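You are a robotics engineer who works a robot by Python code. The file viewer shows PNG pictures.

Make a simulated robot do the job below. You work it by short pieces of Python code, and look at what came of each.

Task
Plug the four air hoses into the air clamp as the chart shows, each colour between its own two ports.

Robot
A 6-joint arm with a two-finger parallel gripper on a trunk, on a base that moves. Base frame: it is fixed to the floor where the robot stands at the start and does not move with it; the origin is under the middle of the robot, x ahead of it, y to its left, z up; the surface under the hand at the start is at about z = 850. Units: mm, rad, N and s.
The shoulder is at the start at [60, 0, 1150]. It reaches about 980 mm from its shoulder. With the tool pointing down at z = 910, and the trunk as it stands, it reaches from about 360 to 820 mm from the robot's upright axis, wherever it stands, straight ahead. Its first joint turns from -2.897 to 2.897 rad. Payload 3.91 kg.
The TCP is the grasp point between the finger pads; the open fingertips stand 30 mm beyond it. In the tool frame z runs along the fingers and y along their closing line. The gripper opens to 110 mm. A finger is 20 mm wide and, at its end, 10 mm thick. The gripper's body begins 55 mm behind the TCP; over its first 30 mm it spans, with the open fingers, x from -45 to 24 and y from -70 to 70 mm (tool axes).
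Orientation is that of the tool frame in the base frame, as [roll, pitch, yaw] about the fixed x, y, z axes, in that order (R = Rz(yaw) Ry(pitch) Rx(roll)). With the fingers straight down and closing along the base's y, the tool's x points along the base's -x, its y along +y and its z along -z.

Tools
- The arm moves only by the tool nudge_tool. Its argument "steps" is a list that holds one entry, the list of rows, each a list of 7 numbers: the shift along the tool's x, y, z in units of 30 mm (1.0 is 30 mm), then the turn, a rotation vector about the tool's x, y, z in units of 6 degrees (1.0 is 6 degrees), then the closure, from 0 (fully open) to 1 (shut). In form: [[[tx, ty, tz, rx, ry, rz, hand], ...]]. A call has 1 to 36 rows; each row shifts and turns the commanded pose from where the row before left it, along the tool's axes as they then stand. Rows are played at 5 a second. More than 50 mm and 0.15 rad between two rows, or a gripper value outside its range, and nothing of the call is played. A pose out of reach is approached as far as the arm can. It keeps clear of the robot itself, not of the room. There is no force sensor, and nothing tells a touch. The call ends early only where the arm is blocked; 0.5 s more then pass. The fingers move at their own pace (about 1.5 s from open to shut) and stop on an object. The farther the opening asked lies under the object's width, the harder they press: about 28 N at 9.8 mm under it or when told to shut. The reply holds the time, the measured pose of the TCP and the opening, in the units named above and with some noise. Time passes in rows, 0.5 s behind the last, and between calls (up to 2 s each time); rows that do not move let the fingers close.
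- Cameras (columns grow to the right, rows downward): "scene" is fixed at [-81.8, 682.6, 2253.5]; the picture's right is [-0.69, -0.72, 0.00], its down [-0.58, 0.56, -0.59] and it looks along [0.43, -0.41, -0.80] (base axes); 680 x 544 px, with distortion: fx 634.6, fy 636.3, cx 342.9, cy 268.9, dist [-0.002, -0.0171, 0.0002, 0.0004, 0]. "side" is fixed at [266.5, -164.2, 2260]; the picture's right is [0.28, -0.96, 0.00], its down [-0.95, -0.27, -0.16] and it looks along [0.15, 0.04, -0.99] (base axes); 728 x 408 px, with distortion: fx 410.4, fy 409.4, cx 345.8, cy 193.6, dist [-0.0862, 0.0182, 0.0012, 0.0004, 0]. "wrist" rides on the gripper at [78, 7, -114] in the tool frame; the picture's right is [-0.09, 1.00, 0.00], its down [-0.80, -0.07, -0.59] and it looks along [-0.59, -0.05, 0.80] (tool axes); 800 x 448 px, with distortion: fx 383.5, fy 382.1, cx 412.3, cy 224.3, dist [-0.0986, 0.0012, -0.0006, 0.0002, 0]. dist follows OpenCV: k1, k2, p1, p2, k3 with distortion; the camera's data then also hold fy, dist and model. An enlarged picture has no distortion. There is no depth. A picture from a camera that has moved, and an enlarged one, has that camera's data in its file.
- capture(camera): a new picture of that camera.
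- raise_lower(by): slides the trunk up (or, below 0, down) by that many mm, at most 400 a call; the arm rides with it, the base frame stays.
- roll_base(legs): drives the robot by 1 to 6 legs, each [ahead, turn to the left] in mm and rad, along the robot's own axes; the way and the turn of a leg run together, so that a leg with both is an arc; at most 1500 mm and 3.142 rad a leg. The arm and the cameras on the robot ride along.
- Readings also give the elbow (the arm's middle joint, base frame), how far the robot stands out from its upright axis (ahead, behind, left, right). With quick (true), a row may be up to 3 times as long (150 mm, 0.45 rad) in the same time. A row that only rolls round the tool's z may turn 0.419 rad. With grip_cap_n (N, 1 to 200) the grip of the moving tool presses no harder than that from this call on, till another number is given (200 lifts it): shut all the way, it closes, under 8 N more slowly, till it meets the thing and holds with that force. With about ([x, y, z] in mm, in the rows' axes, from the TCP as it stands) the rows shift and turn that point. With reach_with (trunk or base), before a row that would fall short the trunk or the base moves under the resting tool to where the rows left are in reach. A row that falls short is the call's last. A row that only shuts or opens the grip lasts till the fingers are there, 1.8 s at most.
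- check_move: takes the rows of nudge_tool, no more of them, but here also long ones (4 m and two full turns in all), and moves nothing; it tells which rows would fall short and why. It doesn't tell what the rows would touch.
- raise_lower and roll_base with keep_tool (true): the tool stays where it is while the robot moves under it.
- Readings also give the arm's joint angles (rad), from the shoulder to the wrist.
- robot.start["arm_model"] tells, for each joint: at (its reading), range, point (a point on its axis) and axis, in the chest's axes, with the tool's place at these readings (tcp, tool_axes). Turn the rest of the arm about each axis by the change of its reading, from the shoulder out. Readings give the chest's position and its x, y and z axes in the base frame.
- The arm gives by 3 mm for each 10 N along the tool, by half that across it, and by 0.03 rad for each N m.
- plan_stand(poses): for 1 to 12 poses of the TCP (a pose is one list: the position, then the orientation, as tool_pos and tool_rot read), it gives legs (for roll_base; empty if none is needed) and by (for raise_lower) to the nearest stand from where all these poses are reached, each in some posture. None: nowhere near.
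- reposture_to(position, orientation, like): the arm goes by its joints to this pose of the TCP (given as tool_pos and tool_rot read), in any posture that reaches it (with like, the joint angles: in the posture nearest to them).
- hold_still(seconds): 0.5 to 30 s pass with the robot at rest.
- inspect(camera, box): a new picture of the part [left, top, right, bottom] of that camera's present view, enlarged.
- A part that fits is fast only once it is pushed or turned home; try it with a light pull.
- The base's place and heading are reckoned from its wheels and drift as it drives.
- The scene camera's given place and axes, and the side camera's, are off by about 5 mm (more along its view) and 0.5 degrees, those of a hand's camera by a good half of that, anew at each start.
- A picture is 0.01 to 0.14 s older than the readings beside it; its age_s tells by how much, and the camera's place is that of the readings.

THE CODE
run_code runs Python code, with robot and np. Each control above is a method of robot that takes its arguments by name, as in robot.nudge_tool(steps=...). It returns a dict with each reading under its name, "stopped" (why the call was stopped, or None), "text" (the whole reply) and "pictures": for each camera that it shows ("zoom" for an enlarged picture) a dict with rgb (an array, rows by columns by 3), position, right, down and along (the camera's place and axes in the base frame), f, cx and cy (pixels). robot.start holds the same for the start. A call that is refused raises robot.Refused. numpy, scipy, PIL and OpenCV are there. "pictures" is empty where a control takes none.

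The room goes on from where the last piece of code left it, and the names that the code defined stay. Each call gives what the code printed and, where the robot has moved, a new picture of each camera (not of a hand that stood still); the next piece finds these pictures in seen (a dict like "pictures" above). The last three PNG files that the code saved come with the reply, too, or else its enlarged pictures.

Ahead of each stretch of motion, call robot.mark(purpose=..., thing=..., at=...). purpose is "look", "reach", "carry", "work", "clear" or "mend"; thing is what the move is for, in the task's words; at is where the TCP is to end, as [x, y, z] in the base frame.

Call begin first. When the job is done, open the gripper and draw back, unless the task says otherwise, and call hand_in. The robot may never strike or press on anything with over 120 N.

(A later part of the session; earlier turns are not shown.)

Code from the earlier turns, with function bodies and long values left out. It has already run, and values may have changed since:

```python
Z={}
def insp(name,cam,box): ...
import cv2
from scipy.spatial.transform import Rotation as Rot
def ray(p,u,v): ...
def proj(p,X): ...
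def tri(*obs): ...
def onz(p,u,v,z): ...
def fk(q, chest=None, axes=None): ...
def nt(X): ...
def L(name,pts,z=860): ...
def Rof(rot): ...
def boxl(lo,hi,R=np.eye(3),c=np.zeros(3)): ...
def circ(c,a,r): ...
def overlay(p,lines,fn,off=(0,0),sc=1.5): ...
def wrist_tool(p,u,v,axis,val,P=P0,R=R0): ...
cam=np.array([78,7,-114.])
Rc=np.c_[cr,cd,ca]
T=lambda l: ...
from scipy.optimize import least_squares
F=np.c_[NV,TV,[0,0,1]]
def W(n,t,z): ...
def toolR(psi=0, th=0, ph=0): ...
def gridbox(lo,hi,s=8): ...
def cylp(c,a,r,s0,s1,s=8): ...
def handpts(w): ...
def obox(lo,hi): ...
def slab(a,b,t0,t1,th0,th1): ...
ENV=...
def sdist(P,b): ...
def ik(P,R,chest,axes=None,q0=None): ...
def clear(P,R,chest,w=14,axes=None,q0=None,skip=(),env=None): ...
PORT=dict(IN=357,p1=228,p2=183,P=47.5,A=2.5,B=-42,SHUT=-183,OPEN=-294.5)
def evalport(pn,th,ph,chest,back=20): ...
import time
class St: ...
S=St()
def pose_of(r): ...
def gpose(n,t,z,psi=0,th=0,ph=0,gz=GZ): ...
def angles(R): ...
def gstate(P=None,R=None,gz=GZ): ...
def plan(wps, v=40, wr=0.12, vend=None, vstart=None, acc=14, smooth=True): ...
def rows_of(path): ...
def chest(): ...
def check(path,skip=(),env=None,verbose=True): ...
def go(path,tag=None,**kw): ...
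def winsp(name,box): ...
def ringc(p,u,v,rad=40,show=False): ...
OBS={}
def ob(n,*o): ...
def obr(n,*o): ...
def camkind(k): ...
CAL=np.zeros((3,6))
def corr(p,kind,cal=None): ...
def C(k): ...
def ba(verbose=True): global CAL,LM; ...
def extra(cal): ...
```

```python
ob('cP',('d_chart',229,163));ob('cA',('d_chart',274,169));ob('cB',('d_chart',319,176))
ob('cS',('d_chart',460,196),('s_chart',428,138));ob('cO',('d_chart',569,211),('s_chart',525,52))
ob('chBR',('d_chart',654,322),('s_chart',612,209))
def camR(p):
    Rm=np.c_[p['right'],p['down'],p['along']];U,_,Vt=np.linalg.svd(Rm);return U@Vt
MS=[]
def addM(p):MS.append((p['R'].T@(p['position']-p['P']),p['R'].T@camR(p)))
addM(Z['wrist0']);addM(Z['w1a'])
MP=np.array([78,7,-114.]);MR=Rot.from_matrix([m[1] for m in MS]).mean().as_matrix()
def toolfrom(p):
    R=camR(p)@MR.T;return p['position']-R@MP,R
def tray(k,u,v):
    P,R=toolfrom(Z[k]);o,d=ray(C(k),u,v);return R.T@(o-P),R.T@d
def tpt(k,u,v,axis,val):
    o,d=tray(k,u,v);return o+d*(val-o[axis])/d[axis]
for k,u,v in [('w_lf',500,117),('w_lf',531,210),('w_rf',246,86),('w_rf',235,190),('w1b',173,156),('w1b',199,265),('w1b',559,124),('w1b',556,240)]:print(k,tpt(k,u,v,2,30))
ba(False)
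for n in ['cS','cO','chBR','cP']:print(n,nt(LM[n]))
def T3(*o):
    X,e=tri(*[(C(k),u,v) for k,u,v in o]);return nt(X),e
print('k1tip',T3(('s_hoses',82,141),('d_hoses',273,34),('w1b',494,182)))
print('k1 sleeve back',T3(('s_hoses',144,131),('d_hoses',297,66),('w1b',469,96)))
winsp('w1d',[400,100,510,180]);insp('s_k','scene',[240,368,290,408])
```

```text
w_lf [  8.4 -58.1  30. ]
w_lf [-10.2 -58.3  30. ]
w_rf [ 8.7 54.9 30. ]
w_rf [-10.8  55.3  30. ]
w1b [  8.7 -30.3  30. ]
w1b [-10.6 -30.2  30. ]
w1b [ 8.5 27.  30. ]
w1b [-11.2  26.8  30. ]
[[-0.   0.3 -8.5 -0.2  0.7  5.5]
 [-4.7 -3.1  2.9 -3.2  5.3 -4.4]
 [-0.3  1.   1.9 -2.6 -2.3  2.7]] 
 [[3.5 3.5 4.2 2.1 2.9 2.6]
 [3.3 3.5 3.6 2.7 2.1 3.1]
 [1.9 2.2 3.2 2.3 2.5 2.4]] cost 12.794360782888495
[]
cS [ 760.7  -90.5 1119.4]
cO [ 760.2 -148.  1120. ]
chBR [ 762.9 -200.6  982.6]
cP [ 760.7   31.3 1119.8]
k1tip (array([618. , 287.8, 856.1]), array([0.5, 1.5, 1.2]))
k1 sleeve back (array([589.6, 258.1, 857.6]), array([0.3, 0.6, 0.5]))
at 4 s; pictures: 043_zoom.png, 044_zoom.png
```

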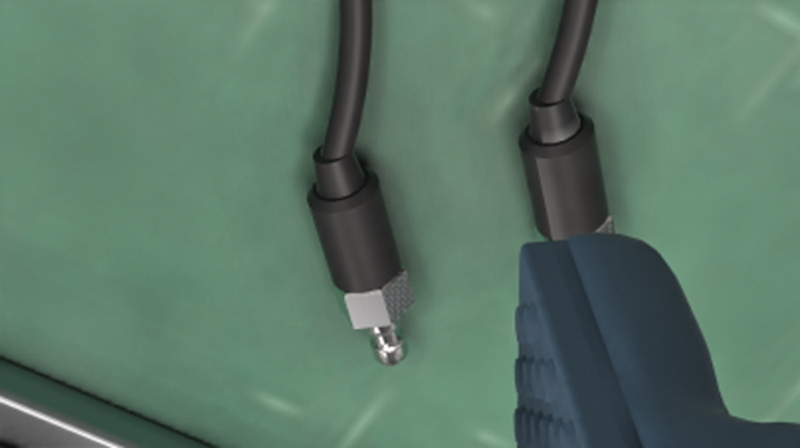

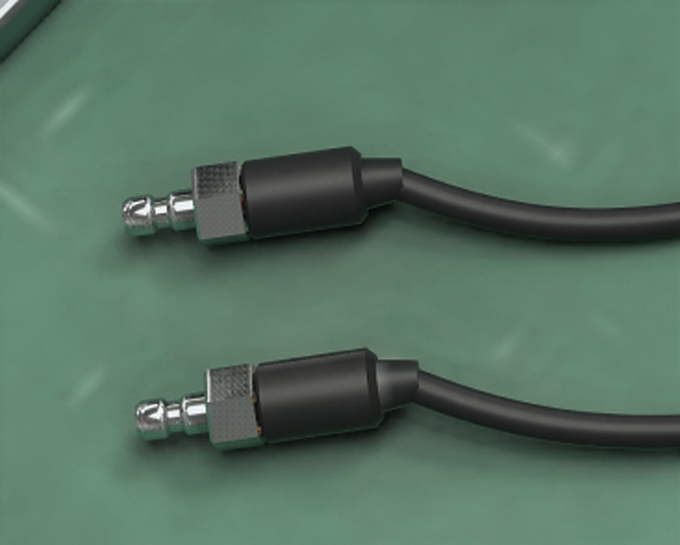

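```python
c=C('s_k')
pp=[onz(c,u,v,857) for u,v in [(123,217),(196,207),(244,202),(360,186),(402,180)]]
print([np.linalg.norm(p-pp[0]).round(1) for p in pp],nt(pp[0]),nt(pp[3]))
mm=(pp[2]-c['position'])@c['along']/c['f'];print('mm/px',mm,'sleeve',np.hypot(300-311,152-231)*mm,'nipple',(235-198)*mm)
PROF=[(0,2.2),(1.5,3.3),(13.5,3.3),(13.5,7.3),(22,7.3),(22,7),(41,7),(42,6),(42,4.3),(49,3.7)]
def plug_lines(tip,d,p=None,col='yellow'):
    # d: unit vector of tip direction
    L=[(circ(tip-d*s,d,r),col) for s,r in [(1.5,3.3),(13.5,7.5),(22,7),(41,7),(49,3.7)]]
    if p is not None:
        e=np.cross(d,tip-p['position']);e/=np.linalg.norm(e)
        L+=[(np.array([tip-d*s+sg*e*r for s,r in PROF]),col) for sg in(-1,1)]
    return L
def dirv(psi,el=0):return W(np.cos(np.radians(psi))*np.cos(np.radians(el)),np.sin(np.radians(psi))*np.cos(np.radians(el)),np.sin(np.radians(el)))
def fitplug(views,tip0,psi0,el0=0,fixz=None,srange=(23,40),verbose=True,iters=3,search=2.5):
    # edge based fit of sleeve/nipple sides + given end points. views: list of (key, tipuv or None, backuv or None)
    x=np.r_[nt(tip0),psi0,el0]
    cs=[(C(k),a,b) for k,a,b in views]
    def geom(x):return W(*x[:3]),dirv(x[3],x[4])
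    for it in range(iters):
        tip,d=geom(x);E=[]
        for c,a,b in cs:
            im=cv2.GaussianBlur(c['rgb'].astype(np.float32),(0,0),1.0);ch=im[...,1]-0.5*(im[...,0]+im[...,2]);g=ch/(im.sum(2)/3+20)
            e=np.cross(d,tip-c['position']);e/=np.linalg.norm(e)
            for s in np.linspace(*srange,8):
                for sg in(-1,1):
                    rr=np.linspace(7-search,7+search,41);uv=proj(c,tip-d*s+sg*np.outer(rr,e)).astype(np.float32)
                    val=cv2.remap(g,uv[None,:,0],uv[None,:,1],cv2.INTER_LINEAR)[0];gr=np.gradient(val);j=np.argmax(gr[2:-2])+2
                    if gr[j]>0.002:E.append((c,uv[j]))
        def f(y):
            tip,d=geom(y);res=[]
            for c,uv in E:
                o,r=ray(c,*uv);nn=np.cross(r,d);nn/=np.linalg.norm(nn);res.append((abs((o-tip)@nn)-y[5])/0.4)
            for c,a,b in cs:
                for uv,s in((a,0.7),(b,49)):
                    if uv is not None:
                        o,r=ray(c,*uv);v=tip-d*s-o;res+=list((v-r*(v@r))/0.4)
            res+=[(y[5]-7)/0.5,(y[4]-el0)/4]
            if fixz:res.append(((tip-d*30)[2]-fixz)/0.7)
            return res
        s_=least_squares(f,np.r_[x,7],loss='soft_l1');x=s_.x[:5]
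    tip,d=geom(x)
    if verbose:print('tip',x[:3],'psi %.1f el %.1f r %.2f'%(x[3],x[4],s_.x[5]),'grip(35)',nt(tip-35*d),'rms',np.sqrt(np.mean(s_.fun**2)).round(2),len(E))
    return tip,d
k1=fitplug([('s_k',(126,217),(400,179)),('w1d',(391,355),(334,157)),('d_left',(233,319),(279,377))],W(618,288,857),46)
k2=fitplug([('s_k',(139,420),(416,379)),('d_left',(180,357),None)],W(589,316,857),46,fixz=857)
overlay(C('s_k'),plug_lines(*k1,C('s_k'))+plug_lines(*k2,C('s_k')),'o1.png');overlay(C('w1d'),plug_lines(*k1,C('w1d'))+plug_lines(*k2,C('w1d')),'o2.png')
```

```text
[np.float64(0.0), np.float64(13.0), np.float64(21.6), np.float64(42.3), np.float64(49.9)] [617.5 288.9 857. ] [588.1 258.4 857. ]
mm/px 0.1787668606555874 sleeve 14.258828512945163 nipple 6.6143738442567335
tip [618.2 288.5 855.7] psi 46.6 el -1.1 r 6.21 grip(35) [594.2 263.1 856.4] rms 0.74 48
tip [589.4 315.6 855.7] psi 45.8 el -2.1 r 6.15 grip(35) [565.  290.5 857. ] rms 1.17 31
at 4 s; pictures: o1.png, o2.png
```

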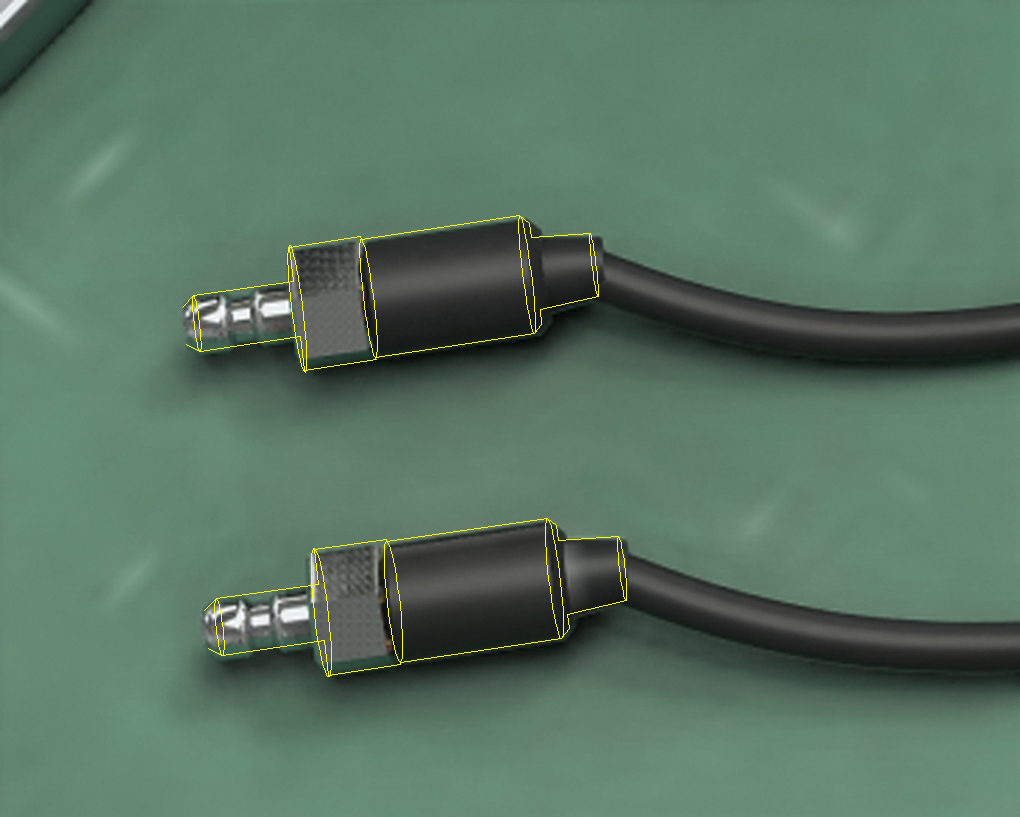

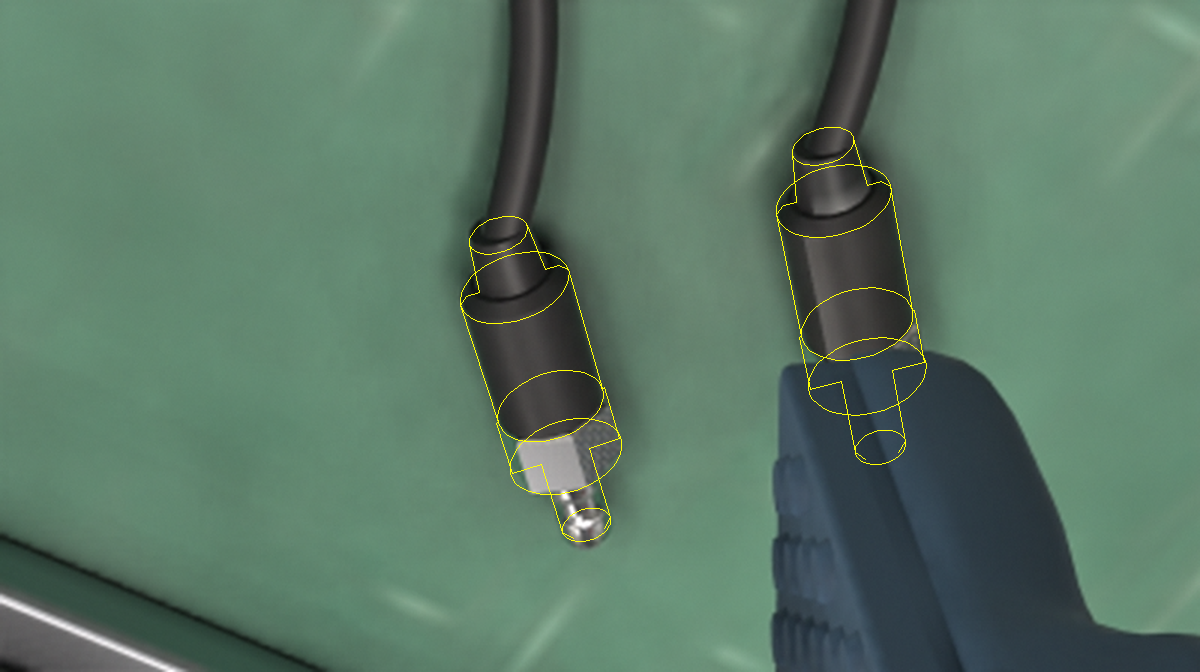

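```python
def rebase():
    pass
g=nt(k1[0]-33*k1[1]);print(g)
Pc,Rc_=toolfrom(Z['w1a']);print('cam-derived',gstate(Pc,Rc_))
path=plan([(g[0]-6,g[1]-6,g[2]+42,46.6,-10,0,32)],v=40,vstart=10)
check(path,skip=[('finger','table')])
r=go(path,'a2');addM(Z['a2_wrist']);print('cam-derived',gstate(*toolfrom(Z['a2_wrist'])))
winsp('w2a',[330,90,500,230]);winsp('w2b',[0,30,260,250]);insp('s_g',"scene",[225,335,305,410])
```

```text
[595.5 264.5 856.3]
cam-derived [ 502.6  168.8 1068.    34.   -10.    -0.1]
9 rows [((47.6, 8), ('body', 'gauge')), ((50.8, 8), ('finger', 'rail')), ((53.3, 8), ('finger', 'reg')), ((63.1, 8), ('body', 'reg')), ((69.9, 8), ('finger', 'gauge')), ((80.0, 8), ('body', 'spout')), ((100.7, 1), ('body', 'sign'))] q end [-0.58, 0.78, 0.0, 1.74, 0.14, 0.46, -0.49]
t 6.1 cmd [589.5 258.5 898.3  46.6 -10.   -0. ] meas [589.5 258.6 897.9  46.5  -9.8  -0.1] w 32.7 chest [0.8, 0.6, 1148.5]
Traceback (most recent call last):
  File "code19", line 8, in <module>
    r=go(path,'a2');addM(Z['a2_wrist']);print('cam-derived',gstate(*toolfrom(Z['a2_wrist'])))
                         ~^^^^^^^^^^^^
KeyError: 'a2_wrist'
at 6 s; pictures: scene, wrist, side
```

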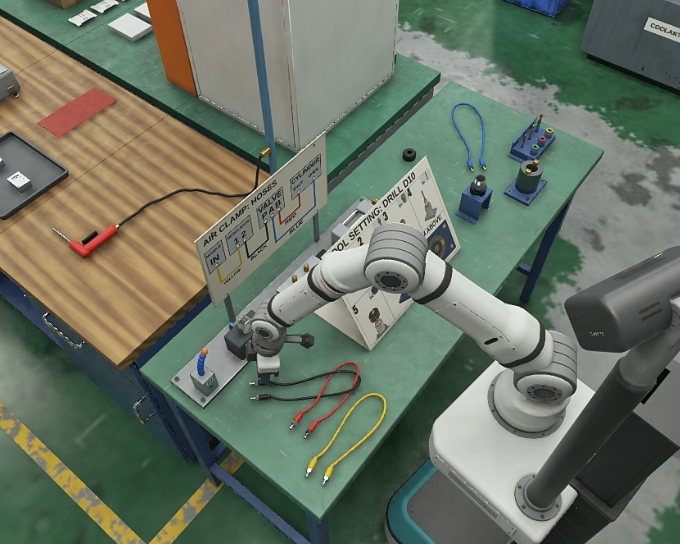

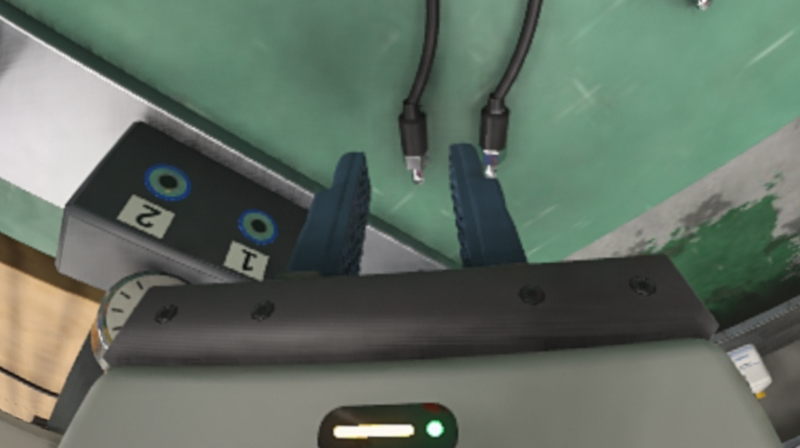

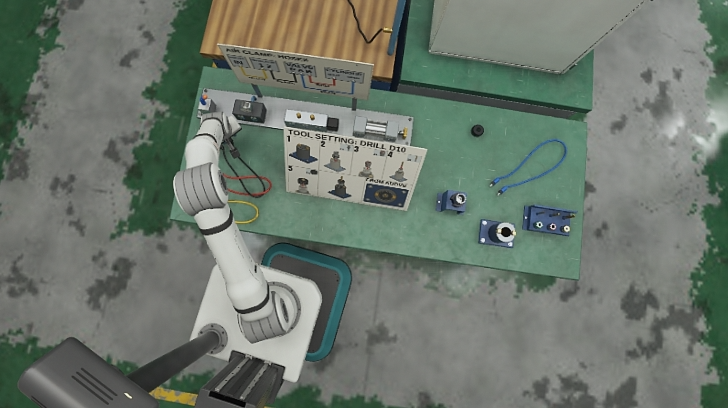

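```python
def snap(tag):
    r=robot.capture(camera='wrist');p=r['pictures']['wrist'];p['P'],p['R']=pose_of(S.last);Z[tag]=p;addM(p)
    print('cam-derived',gstate(*toolfrom(p)));return p
snap('a2');print(np.array([m[0] for m in MS]))
winsp('w2a',[330,80,520,220]);winsp('w2b',[40,100,320,300]);insp('s_g',"scene",[235,345,305,410])
```

```text
cam-derived [589.6 259.  897.3  46.4  -9.9  -0.2]
[[  76.8    6.1 -113.9]
 [  76.5    7.2 -112.8]
 [  77.9    7.3 -113.2]]
at 6 s; pictures: 048_zoom.png, 049_zoom.png, 050_zoom.png
```

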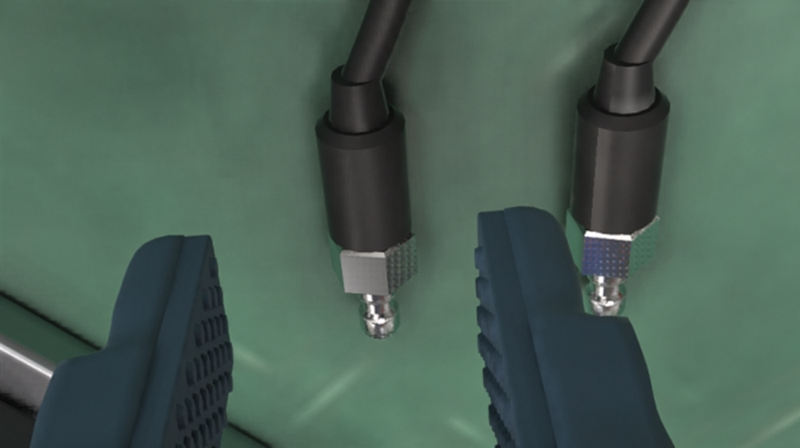

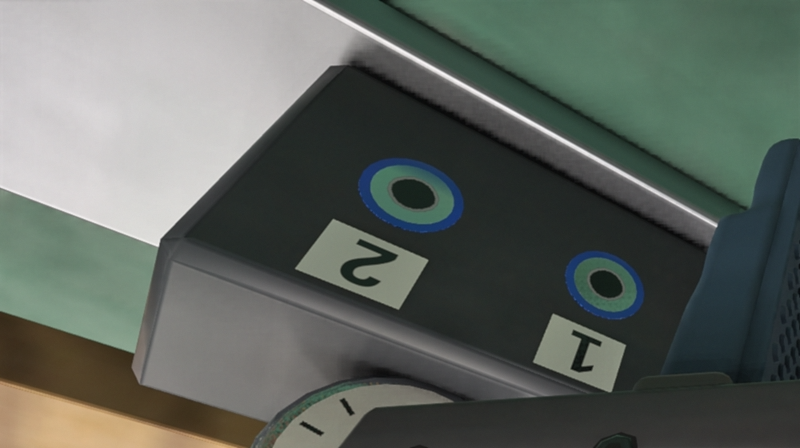

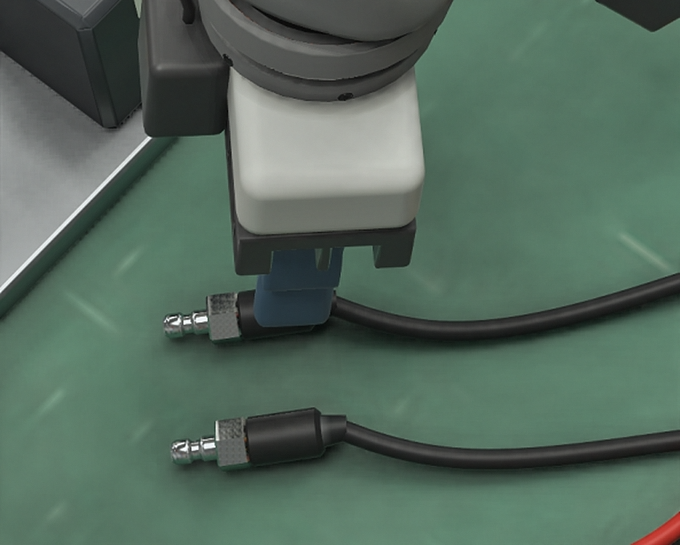

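```python
obr('p2',('w2b',411,195,60));obr('p1',('w2b',604,285,45))
ba()
for k,u,v in [('w_lf',500,117),('w_rf',246,86),('w1b',173,156),('w1b',559,124),('w2a',210,236),('w2a',479,212),('w2a',232,385)]:print(k,tpt(k,u,v,2,30),tpt(k,u,v,0,10))
k1=fitplug([('s_k',(126,217),(400,179)),('w1d',(391,355),(334,157)),('d_left',(233,319),(279,377)),('w2a',(380,328),(356,80))],W(618,288,857),46)
c=C('s_g');P,R=toolfrom(Z['w2a']);T=lambda l:l@R.T+P
lines=[T(l) for l in boxl((-10,16,0),(10,26,30))+boxl((-10,16,-55),(10,30,0))]+[(T(l),'red') for l in boxl((-24,-56,-105),(24,56,-55))]+[(T(l),'cyan') for l in boxl((-45,-25,-110),(-24,25,-62))]+[(T(l),'magenta') for l in boxl((-13,-13,-25),(13,13,1),Rc,cam)]
overlay(c,lines,'o1.png')
c=C('w2a');overlay(c,[T(l) for l in boxl((-10,16,0),(10,26,30))+boxl((-10,-26,0),(10,-16,30))]+plug_lines(*k1,c,'cyan'),'o2.png')
```

```text
p2 w2b [410.6 194.9] [ 69.3 108.4]
p1 w2b [604.2 284.7] [61.9 83.6]
[[-0.6 -0.2 -7.2 -0.2  1.7  6. ]
 [-4.9 -2.9  3.1 -3.7  5.8 -3.5]
 [-0.6  1.   1.2 -1.8 -3.2  3.4]] 
 [[3.3 3.4 3.7 2.1 2.5 2.4]
 [3.2 3.5 3.4 2.6 2.  2.6]
 [1.8 2.2 3.  1.8 2.  1.9]] cost 13.197208491635973
IN [669.3 355.5 891.9] [2.7 2.5 3.7]
p1 [668.9 225.3 891.9] [2.7 2.4 3.7]
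p2 [668.7 180.  891.9] [2.7 2.2 3.7]
P [668.2  44.8 891.9] [2.7 2.2 3.7]
A [668.1  -0.4 891.9] [2.7 2.2 3.7]
B [667.8 -45.3 891.9] [2.7 2.2 3.7]
sTL [ 590.7   31.5 1115.5] [2.4 2.1 3.4]
sTR [ 583.1 -389.6 1115.3] [2.8 2.5 3.4]
sBR [ 433.6 -388.5  849.9] [2.8 2.3 5.1]
fa_c [ 466.8 -303.6  907.5] [2.7 2.1 4.6]
fa_b1 [ 447.3 -358.3  882. ] [2.6 2.2 4.2]
fa_b2 [ 449.2 -248.3  881.9] [2.5 2.  4.2]
fa_b3 [ 481.8 -358.7  941.4] [2.8 2.3 4.6]
fa_b4 [ 483.6 -249.   940.3] [2.6 2.1 4.4]
screw [ 480.5 -495.2  856.1] [3.  2.6 4.8]
basec [631.5  31.  853.2] [3.5 2.5 5.6]
btn1 [691.9  22.5 946.7] [2.9 2.3 3.9]
btn2 [691.7 -23.9 946.1] [2.9 2.3 3.9]
bolt1 [762.8 386.9 864.7] [3.1 2.8 3.9]
bolt2 [672.2 387.4 864.7] [2.8 2.6 3.9]
bolt3 [ 760.9 -359.   864.8] [3.4 2.8 3.9]
cP [ 759.8   30.3 1120.2] [2.9 2.5 3.4]
cA [ 759.5    6.5 1120.3] [2.9 2.5 3.4]
cB [ 759.7  -17.  1120.3] [3.  2.5 3.4]
nut [ 757.2 -603.6  872. ] [4.1 3.4 5.2]
cS [ 759.8  -91.4 1119.8] [3.  2.5 3.6]
cO [ 759.2 -148.8 1120.4] [3.  2.6 3.6]
chBR [ 761.8 -201.4  983.1] [3.2 2.6 3.9]
[]
w_lf [  8.6 -58.7  30. ] [ 10.  -57.4  27.1]
w_rf [ 8.9 54.4 30. ] [10.  53.6 27.6]
w1b [  8.9 -30.9  30. ] [ 10.  -30.3  27.6]
w1b [ 8.7 26.5 30. ] [10.  26.1 27.2]
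w2a [  8.8 -19.7  30. ] [ 10.  -19.3  27.5]
w2a [ 8.9 15.5 30. ] [10.  15.4 27.7]
w2a [-14.5 -20.5  30. ] [ 10.  -13.3  -8.6]
tip [617.3 287.4 857. ] psi 46.5 el -1.0 r 6.23 grip(35) [593.2 262.  857.6] rms 1.02 64
at 6 s; pictures: o1.png, o2.png
```

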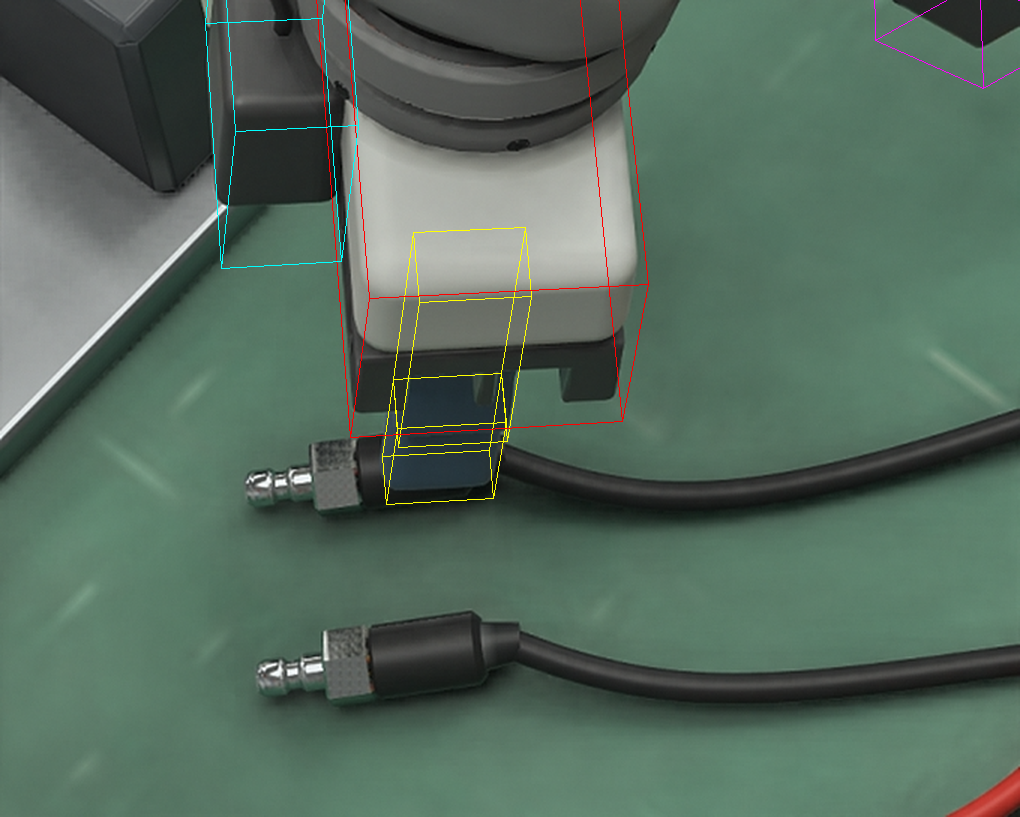

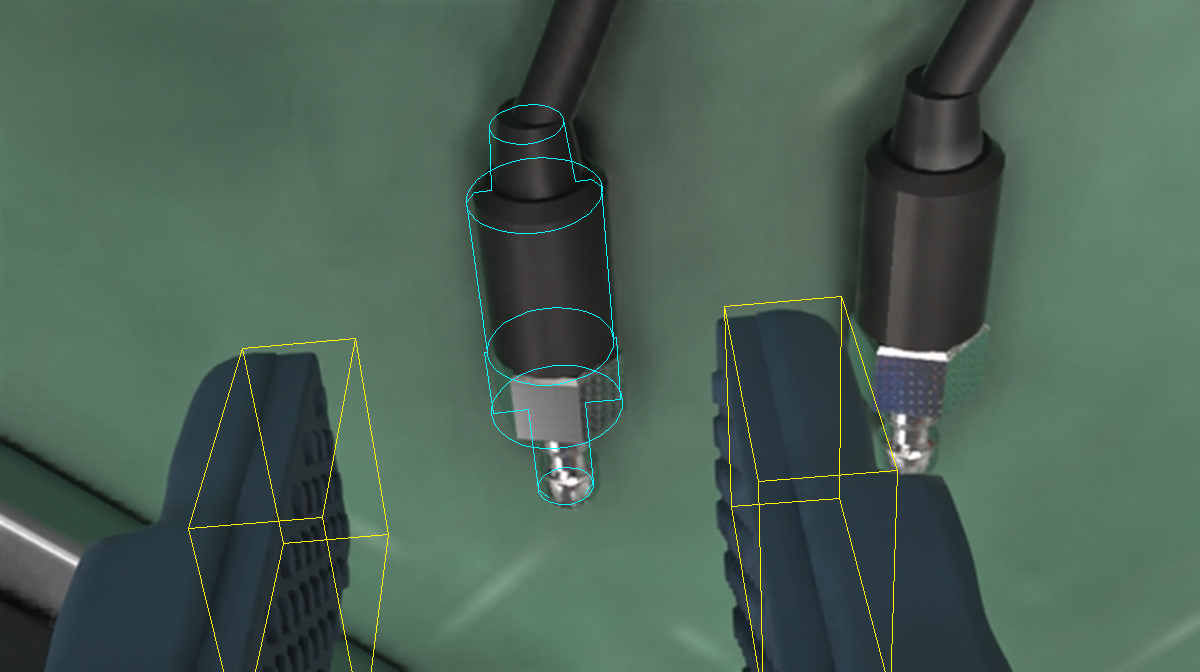

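```python
MP=np.array([77.6,7,-113.6]);MR=Rot.from_matrix([m[1] for m in MS]).mean().as_matrix()
FO=[('w_lf',500,117,-110),('w_rf',246,86,110),('w1b',173,156,-55),('w1b',559,124,55),('w2a',210,236,-32),('w2a',479,212,32)]
def extra(cal):
    res=[];E=[]
    for k,u,v,w in FO:
        P,R=toolfrom(Z[k]);X=P+R@np.array([9.3,w/2+np.sign(w)*0.9,29.5]);c=corr(Z[k],2,cal)
        o,d=ray(c,u,v);e=(X-o)-d*((X-o)@d);res+=list(R.T@e/np.array([1.2,0.4,1.2]))
    return res
ba()
print(np.array(extra(CAL)).reshape(-1,3))
k1=fitplug([('s_k',(126,217),(400,179)),('w1d',(391,355),(334,157)),('d_left',(233,319),(279,377)),('w2a',(380,328),(356,80))],W(618,288,857),46)
print('cam-derived',gstate(*toolfrom(Z['w2a'])),'cmd',gstate())
```

```text
[[-0.8  0.7 -5.4 -1.   1.5  4.2]
 [-6.9 -3.7  5.7 -4.6  5.9 -5. ]
 [ 1.4  0.4  2.  -0.7 -2.8  2.1]] 
 [[3.3 3.3 2.4 2.  2.1 1.3]
 [2.7 3.3 1.8 2.5 1.9 1.5]
 [0.2 0.5 0.7 1.5 1.1 1. ]] cost 15.38293338217894
IN [667.7 356.9 891. ] [1.  0.8 1.1]
p1 [667.4 226.9 891. ] [1.  0.7 1.1]
p2 [667.3 181.7 891. ] [1.  0.6 1.1]
P [667.   46.7 891.1] [1.1 0.6 1.1]
A [667.    1.5 891. ] [1.1 0.6 1.1]
B [666.8 -43.3 891. ] [1.1 0.6 1.1]
sTL [ 589.9   33.3 1114.4] [1.  0.6 0.9]
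sTR [ 582.9 -387.1 1114.3] [1.3 1.1 1.1]
sBR [ 433.3 -386.3  849.4] [1.5 1.1 3.5]
fa_c [ 466.4 -301.4  906.9] [1.4 0.8 2.8]
fa_b1 [ 447.  -356.1  881.5] [1.3 0.9 1.9]
fa_b2 [ 448.8 -246.2  881.4] [1.1 0.7 1.9]
fa_b3 [ 481.6 -356.5  940.7] [1.5 0.9 2.7]
fa_b4 [ 483.2 -246.9  939.7] [1.3 0.7 2.4]
screw [ 480.3 -492.8  855.4] [1.7 1.5 2.9]
basec [630.4  32.8 852.3] [2.5 1.5 4.3]
btn1 [690.7  24.4 945.8] [1.3 0.8 1.6]
btn2 [690.5 -21.8 945.3] [1.3 0.8 1.6]
bolt1 [760.9 388.4 863.8] [1.4 1.1 1.5]
bolt2 [670.5 388.7 863.8] [1.2 1.  1.5]
bolt3 [ 760.2 -356.4  863.9] [1.7 1.2 1.6]
cP [ 758.6   32.5 1119.1] [1.2 0.8 1.1]
cA [ 758.4    8.7 1119.2] [1.2 0.8 1.1]
cB [ 758.6  -14.7 1119.2] [1.2 0.8 1.1]
nut [ 756.9 -600.8  870.8] [2.5 2.1 3.5]
cS [ 758.8  -89.1 1118.6] [1.4 0.9 1.5]
cO [ 758.4 -146.4 1119.3] [1.4 0.9 1.5]
chBR [ 760.9 -199.   982.1] [1.5 1.  1.8]
[(('sTL', 'd_right'), [-0.5, -2.7])]
[[ 0.2 -0.2  0. ]
 [-0.1  0.2 -0.1]
 [-0.   0.  -0. ]
 [ 0.1  0.4  0. ]
 [-0.   1.1  0.1]
 [-0.1 -1.3 -0. ]]
tip [615.8 288.9 856.1] psi 46.5 el -1.1 r 6.24 grip(35) [591.8 263.5 856.8] rms 1.0 64
cam-derived [589.2 258.7 897.5  46.4  -9.9  -0.2] cmd [589.5 258.5 898.3  46.6 -10.   -0. ]
at 6 s; pictures: none, as the robot has not moved
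```

```python
g=nt(k1[0]-32.5*k1[1]);off=np.array([0.2,-0.1,0.6]);g=g+off;print(g)
path=plan([(*g,46.6,-10,0,32)],v=18)
path+=[(path[-1][0],path[-1][1],0)]
r=go(path);snap('a3')
winsp('w3a',[330,70,520,230]);insp('s_g',"scene",[235,345,305,410])
```

```text
[593.7 265.2 857.3]
t 8.2 cmd [593.7 265.2 857.3  46.6 -10.   -0. ] meas [594.9 265.5 857.   46.4 -10.4  -0.1] w 12.9 chest [0.8, 0.7, 1148.4]
cam-derived [594.  263.4 856.2  46.5 -10.2  -0.1]
at 8 s; pictures: scene, wrist, side, 053_zoom.png, 054_zoom.png
```

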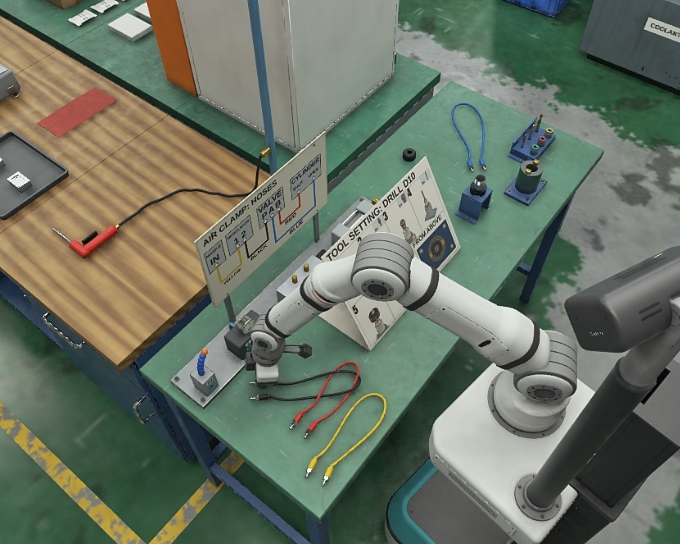

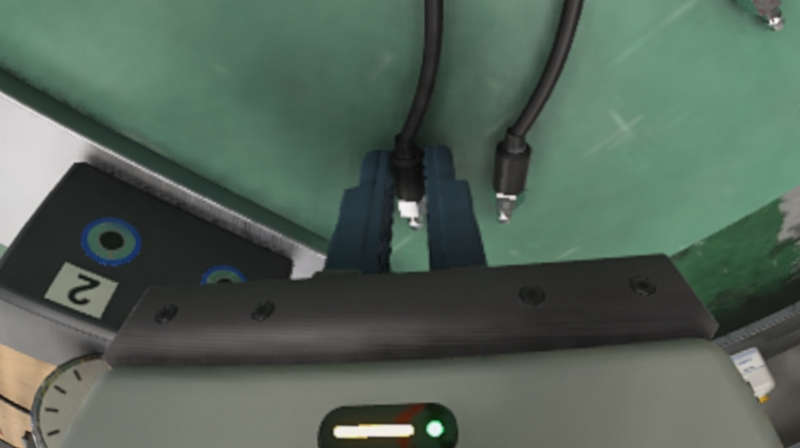

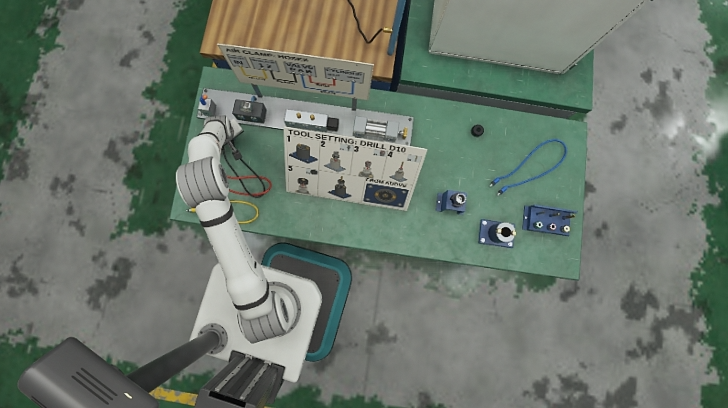

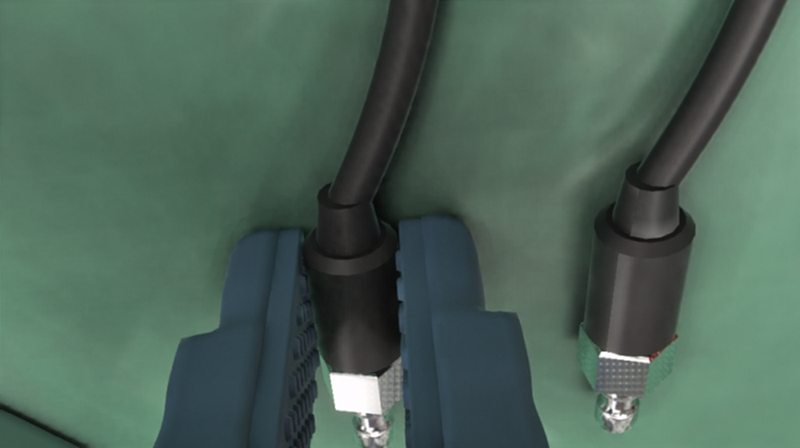

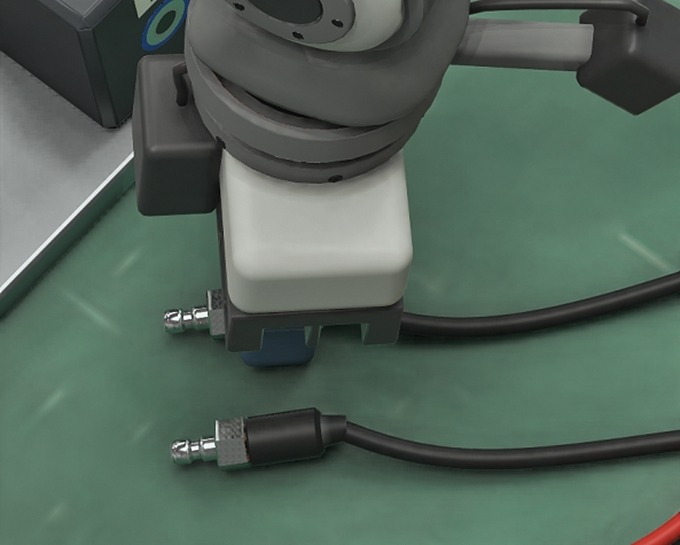

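```python
winsp('w3b',[40,170,200,300]);winsp('w3c',[350,125,470,245])
a=ringc('w3b',*proj(C('w3b'),LM['p2'])[0],130);print(a,proj(C('w3b'),LM['p2']),'mm/px',(LM['p2']-Z['w3b']['position'])@Z['w3b']['along']/Z['w3b']['f'])
k1=fitplug([('s_g',(167,321),None),('w1d',(391,355),(334,157)),('w2a',(380,328),(356,80))],k1[0],46,fixz=856.8)
overlay(C('w3c'),plug_lines(*k1,C('w3c'),'cyan'),'o1.png')
print(np.array([m[0] for m in MS]))
```

```text
(392.8300094604492, 243.06769561767578, (153.39561462402344, 228.01478576660156)) [[409.3 243.7]] mm/px 0.11599346473705355
tip [615.5 288.2 857.6] psi 45.9 el -0.9 r 6.28 grip(35) [591.1 263.1 858.1] rms 1.39 36
[[  76.8    6.1 -113.9]
 [  76.5    7.2 -112.8]
 [  77.9    7.3 -113.2]
 [  79.3    6.  -113.5]]
at 8 s; pictures: o1.png
```

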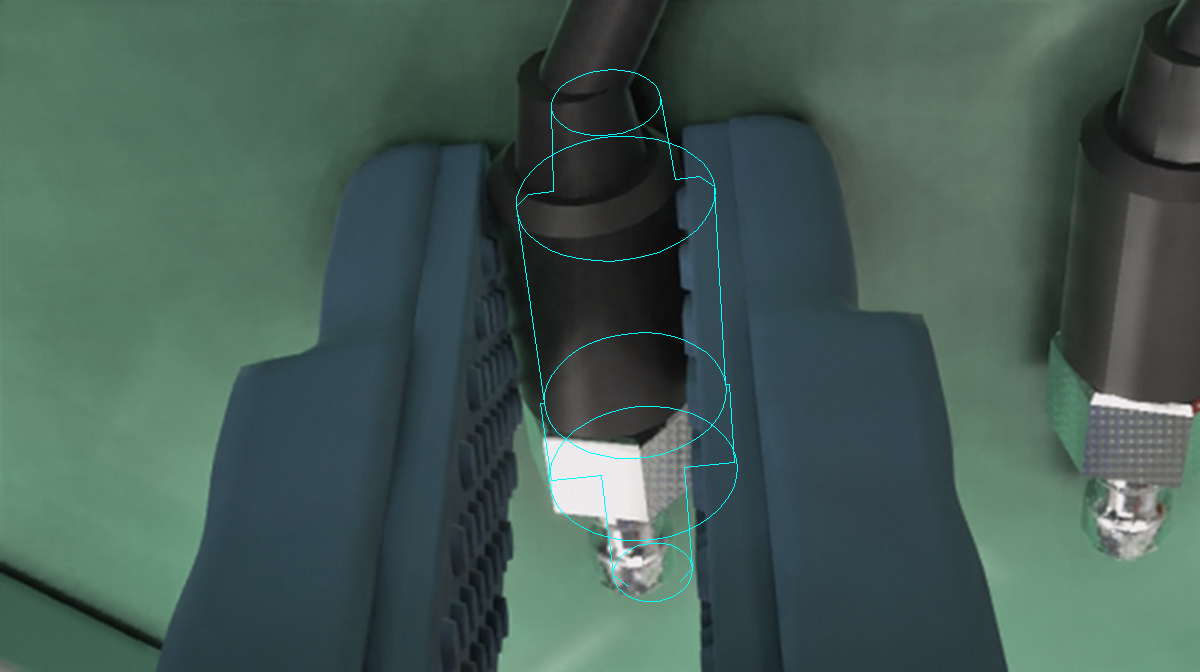

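```python
VP={};VD={}
def vkey(p):return tuple(np.round(p['position'],1))
def regview(p,cmd=None,wc=1.):
    Pc,Rc_=toolfrom(p);Ps=[Pc,p['P']];Rs=[Rc_,p['R']];w=[1,1]
    if cmd is not None:Ps.append(cmd[0]);Rs.append(cmd[1]);w.append(wc)
    VP[vkey(p)]=(np.average(Ps,0,w),Rot.from_matrix(Rs).mean(w).as_matrix());VD.setdefault(vkey(p),np.zeros(6))
regview(Z['wrist0']);regview(Z['w1a'],S.log[0][:2],0.3);regview(Z['a2'],S.log[1][:2]);regview(Z['a3'],S.log[2][:2])
def vpose(k,vd=None):
    kk=vkey(Z[k]);P,R=VP[kk];d=(vd or VD)[kk];return P+d[:3],Rot.from_rotvec(d[3:]/1000).as_matrix()@R
def C(k,cal=None,vd=None):
    p=Z[k];kind=camkind(k)
    if kind==2:
        P,R=vpose(k,vd);p=dict(p);p['position']=P+R@MP;p['right'],p['down'],p['along']=(R@MR).T
    return corr(p,kind,cal)
def tray(k,u,v):
    P,R=vpose(k);o,d=ray(C(k),u,v);return R.T@(o-P),R.T@d
def snap(tag,wc=1.):
    r=robot.capture(camera='wrist');p=r['pictures']['wrist'];p['P'],p['R']=pose_of(S.last);Z[tag]=p;addM(p);regview(p,(S.P,S.R),wc)
    print('cam-derived',gstate(*toolfrom(p)),'fused',gstate(*vpose(tag)));return p
from scipy.sparse import lil_matrix
def ba(show=()):
    global CAL,LM
    names=[n for n in OBS if len(OBS[n])>1 or n in PORT]
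    X0=np.array([LM[n] if n in LM else (tri(*[(C(k),u,v) for k,u,v in OBS[n]])[0] if len(OBS[n])>1 else W(667,PORT[n],891)) for n in names])
    keys=sorted({k for n in names for k,_,_ in OBS[n]}|{f[0] for f in FO});kind={k:camkind(k) for k in keys}
    vk=sorted({vkey(Z[k]) for k in keys if kind[k]==2});nv=len(vk)
    byk={k:[(i,u,v,n) for i,n in enumerate(names) for kk,u,v in OBS[n] if kk==k] for k in keys}
    ip=[names.index(n) for n in PORT if n in names]
    def f(x,det=False):
        cal=x[:18].reshape(3,6);V=x[18:18+6*nv].reshape(-1,6);vd=dict(zip(vk,V));X=x[18+6*nv:].reshape(-1,3);res=[];lab=[];cs={}
        for k in keys:
            cs[k]=C(k,cal,vd);o=byk[k]
            if not o:continue
            sg=np.array([(0.6 if a[3] in PORT else 1.3)*(1 if kind[k]<2 else 2) for a in o])
            res+=list((proj(cs[k],X[[a[0] for a in o]])-np.array([a[1:3] for a in o]))/sg[:,None]);lab+=[(a[3],k,s) for a,s in zip(o,sg)]
        if det:return res,lab
        pri=(cal/np.array([[5,5,8,8.7,8.7,8.7]]*2+[[3,3,4,5,5,5]])).ravel()
        Xp=X[ip]@F;A=np.c_[np.ones(len(ip)),Xp[:,1]/100];fit=A@np.linalg.lstsq(A,Xp[:,0],rcond=None)[0]
        ex=list((Xp[:,2]-Xp[:,2].mean())/0.15)+list((Xp[:,0]-fit)/0.2)
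        for a,b in [('sTL','sTR'),('bolt1','bolt3'),('bolt1','bolt2'),('fa_b1','fa_b2')]:ex.append((X[names.index(a),2]-X[names.index(b),2])/0.7)
        for k,u,v,w in FO:
            P,R=vpose(k,vd);Xf=P+R@np.array([9.3,w/2+np.sign(w)*0.9,29.5]);o,d=ray(cs[k],u,v);e=(Xf-o)-d*((Xf-o)@d);ex+=list(R.T@e/np.array([1.5,0.5,1.5]))
        return np.r_[np.ravel(res),pri,ex,(V/np.array([VS.get(k,[.6,.6,.6,2,2,2]) for k in vk])).ravel()]
    s=least_squares(f,np.r_[CAL.ravel(),np.ravel([VD[k] for k in vk]),X0.ravel()],loss='soft_l1',f_scale=2,max_nfev=25)
    CAL=s.x[:18].reshape(3,6);LM=dict(zip(names,s.x[18+6*nv:].reshape(-1,3)))
    for k,v in zip(vk,s.x[18:18+6*nv].reshape(-1,6)):VD[k]=v
    print('cal',CAL[2],'cost',round(s.cost,1))
    for n in show:print(n,nt(LM[n]))
    res,lab=f(s.x,True);print('outliers',[(l[:2],(r*l[2]).round(1).tolist()) for r,l in zip(res,lab) if np.abs(r).max()>2.5])
VS={}
obr('p2',('w3b',393,243,130))
t0=time.time();ba(list(PORT));print(time.time()-t0,VD)
k1=fitplug([('s_g',(167,321),None),('s_k',(126,217),(400,179)),('w1d',(391,355),(334,157)),('w2a',(380,328),(356,80))],k1[0],46,fixz=856.8)
overlay(C('w3c'),plug_lines(*k1,C('w3c'),'cyan'),'o1.png')
P,R=vpose('a3');print(R.T@(k1[0]-P),R.T@k1[1]*100)
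```

```text
p2 w3b [392.8 243.1] [153.4 228. ]
cal [ 1.1  0.2  1.9 -2.1 -1.   1.5] cost 14.1
IN [666.7 356.8 892.7]
p1 [666.5 226.9 892.7]
p2 [666.4 181.9 892.7]
P [666.2  47.1 892.7]
A [666.1   2.  892.7]
B [666.  -42.7 892.7]
SHUT [ 665.8 -182.8  892.7]
OPEN [ 665.6 -292.6  892.7]
outliers []
11.366047382354736 {(np.float64(288.7), np.float64(-218.0), np.float64(1359.1)): array([-0. , -0.1, -0.2, -0.2,  0.3, -0.6]), (np.float64(394.5), np.float64(174.5), np.float64(1192.4)): array([ 0.1, -0.1,  0.3,  0.3, -0.5,  0.3]), (np.float64(483.8), np.float64(260.3), np.float64(1021.8)): array([ 0.1,  0.1,  0.1,  0. , -0.1,  0.1]), (np.float64(487.5), np.float64(265.1), np.float64(980.0)): array([-0.1,  0. , -0.2,  0.1,  0.2, -0.1])}
tip [615.4 288.7 857.8] psi 46.3 el -0.2 r 6.33 grip(35) [591.2 263.4 857.9] rms 1.05 52
[-31.7   1.   30.6] [-98.4  -0.3  17.9]
at 8 s; pictures: o1.png
```

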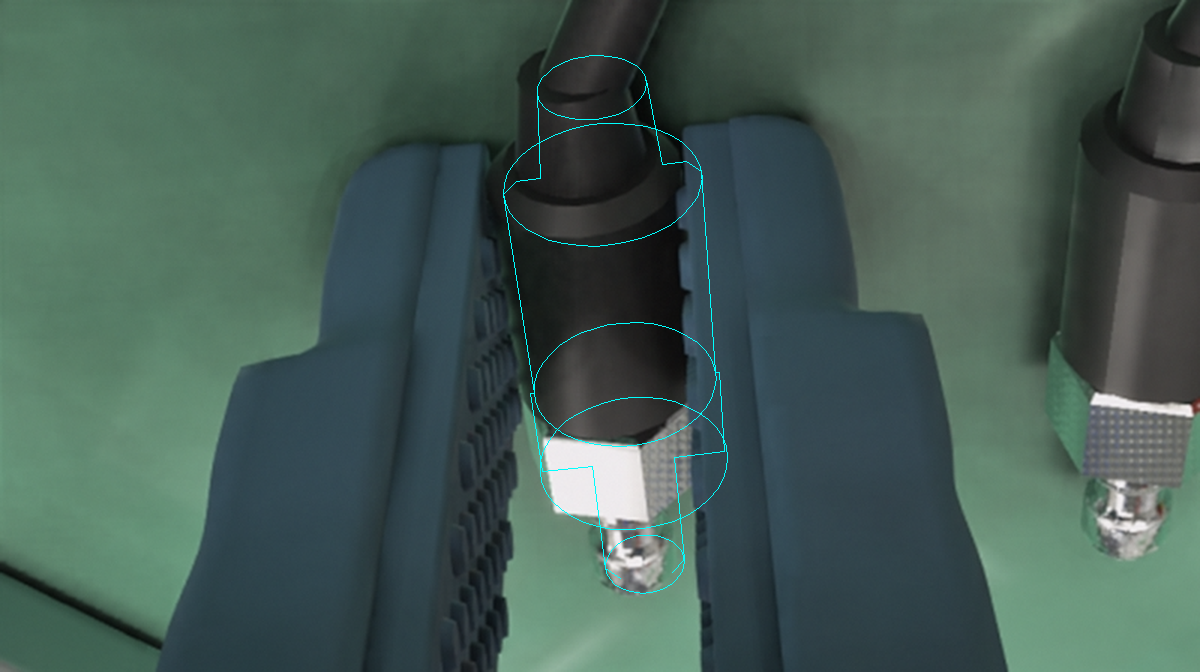

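```python
# update the room model from the adjusted marks
ENV.update(sign=slab((437,851),(590,1116),-388,35,0,4),strut=slab((617,854),(547,1040),-310,-44,-15,0),chart=obox((758,-201,981),(766,237,1231)),
 valve=obox((666,-112,850),(714,76,921)),reg=obox((666,153,850),(720,256,927)),noz=obox((666,337,850),(710,377,928)),cyl=obox((666,-316,850),(720,-162,928)),
 rail=obox((654,-370,850),(768,400,861)),table=obox((286,-1030,800),(860,425,850.5)))
for n in PORT:PORT[n]=nt(LM[n])[1]
robot.mark(purpose="carry",thing="black hose to regulator port 2",at=gpose(647,181.9,893,0,-10)[0].round().tolist())
p2=nt(LM['p2']);off=np.array([0,0,0.])
path=plan([(596,252,884,38,-10,0,0),(612,200,895,8,-10,0,0),(p2[0]-5-32,p2[1],p2[2]-0.8,0.1,-10,0,0)],v=30)
check(path,skip=[('finger','table')])
r=go(path);snap('b1')
winsp('w4',[330,125,490,285]);insp('s_g',"scene",[225,305,285,375])
```

```text
9 rows [((26.0, 8), ('finger', 'reg')), ((29.0, 8), ('body', 'gauge')), ((32.0, 8), ('finger', 'rail')), ((36.6, 0), ('body', 'reg')), ((49.0, 8), ('finger', 'gauge')), ((70.0, 8), ('flange', 'gauge')), ((75.9, 0), ('body', 'spout'))] q end [-0.48, 0.81, 0.0, 1.71, -0.13, 0.46, 0.46]
t 10.4 cmd [629.4 181.9 891.9   0.1 -10.   -0. ] meas [631.1 181.6 890.7  -0.1  -9.9  -0.2] w 12.5 chest [0.8, 0.7, 1148.4]
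cam-derived [629.4 180.6 891.9   0.   -9.9  -0.2] fused [630.  181.4 891.5   0.   -9.9  -0.1]
at 10 s; pictures: scene, wrist, side, 060_zoom.png, 061_zoom.png
```

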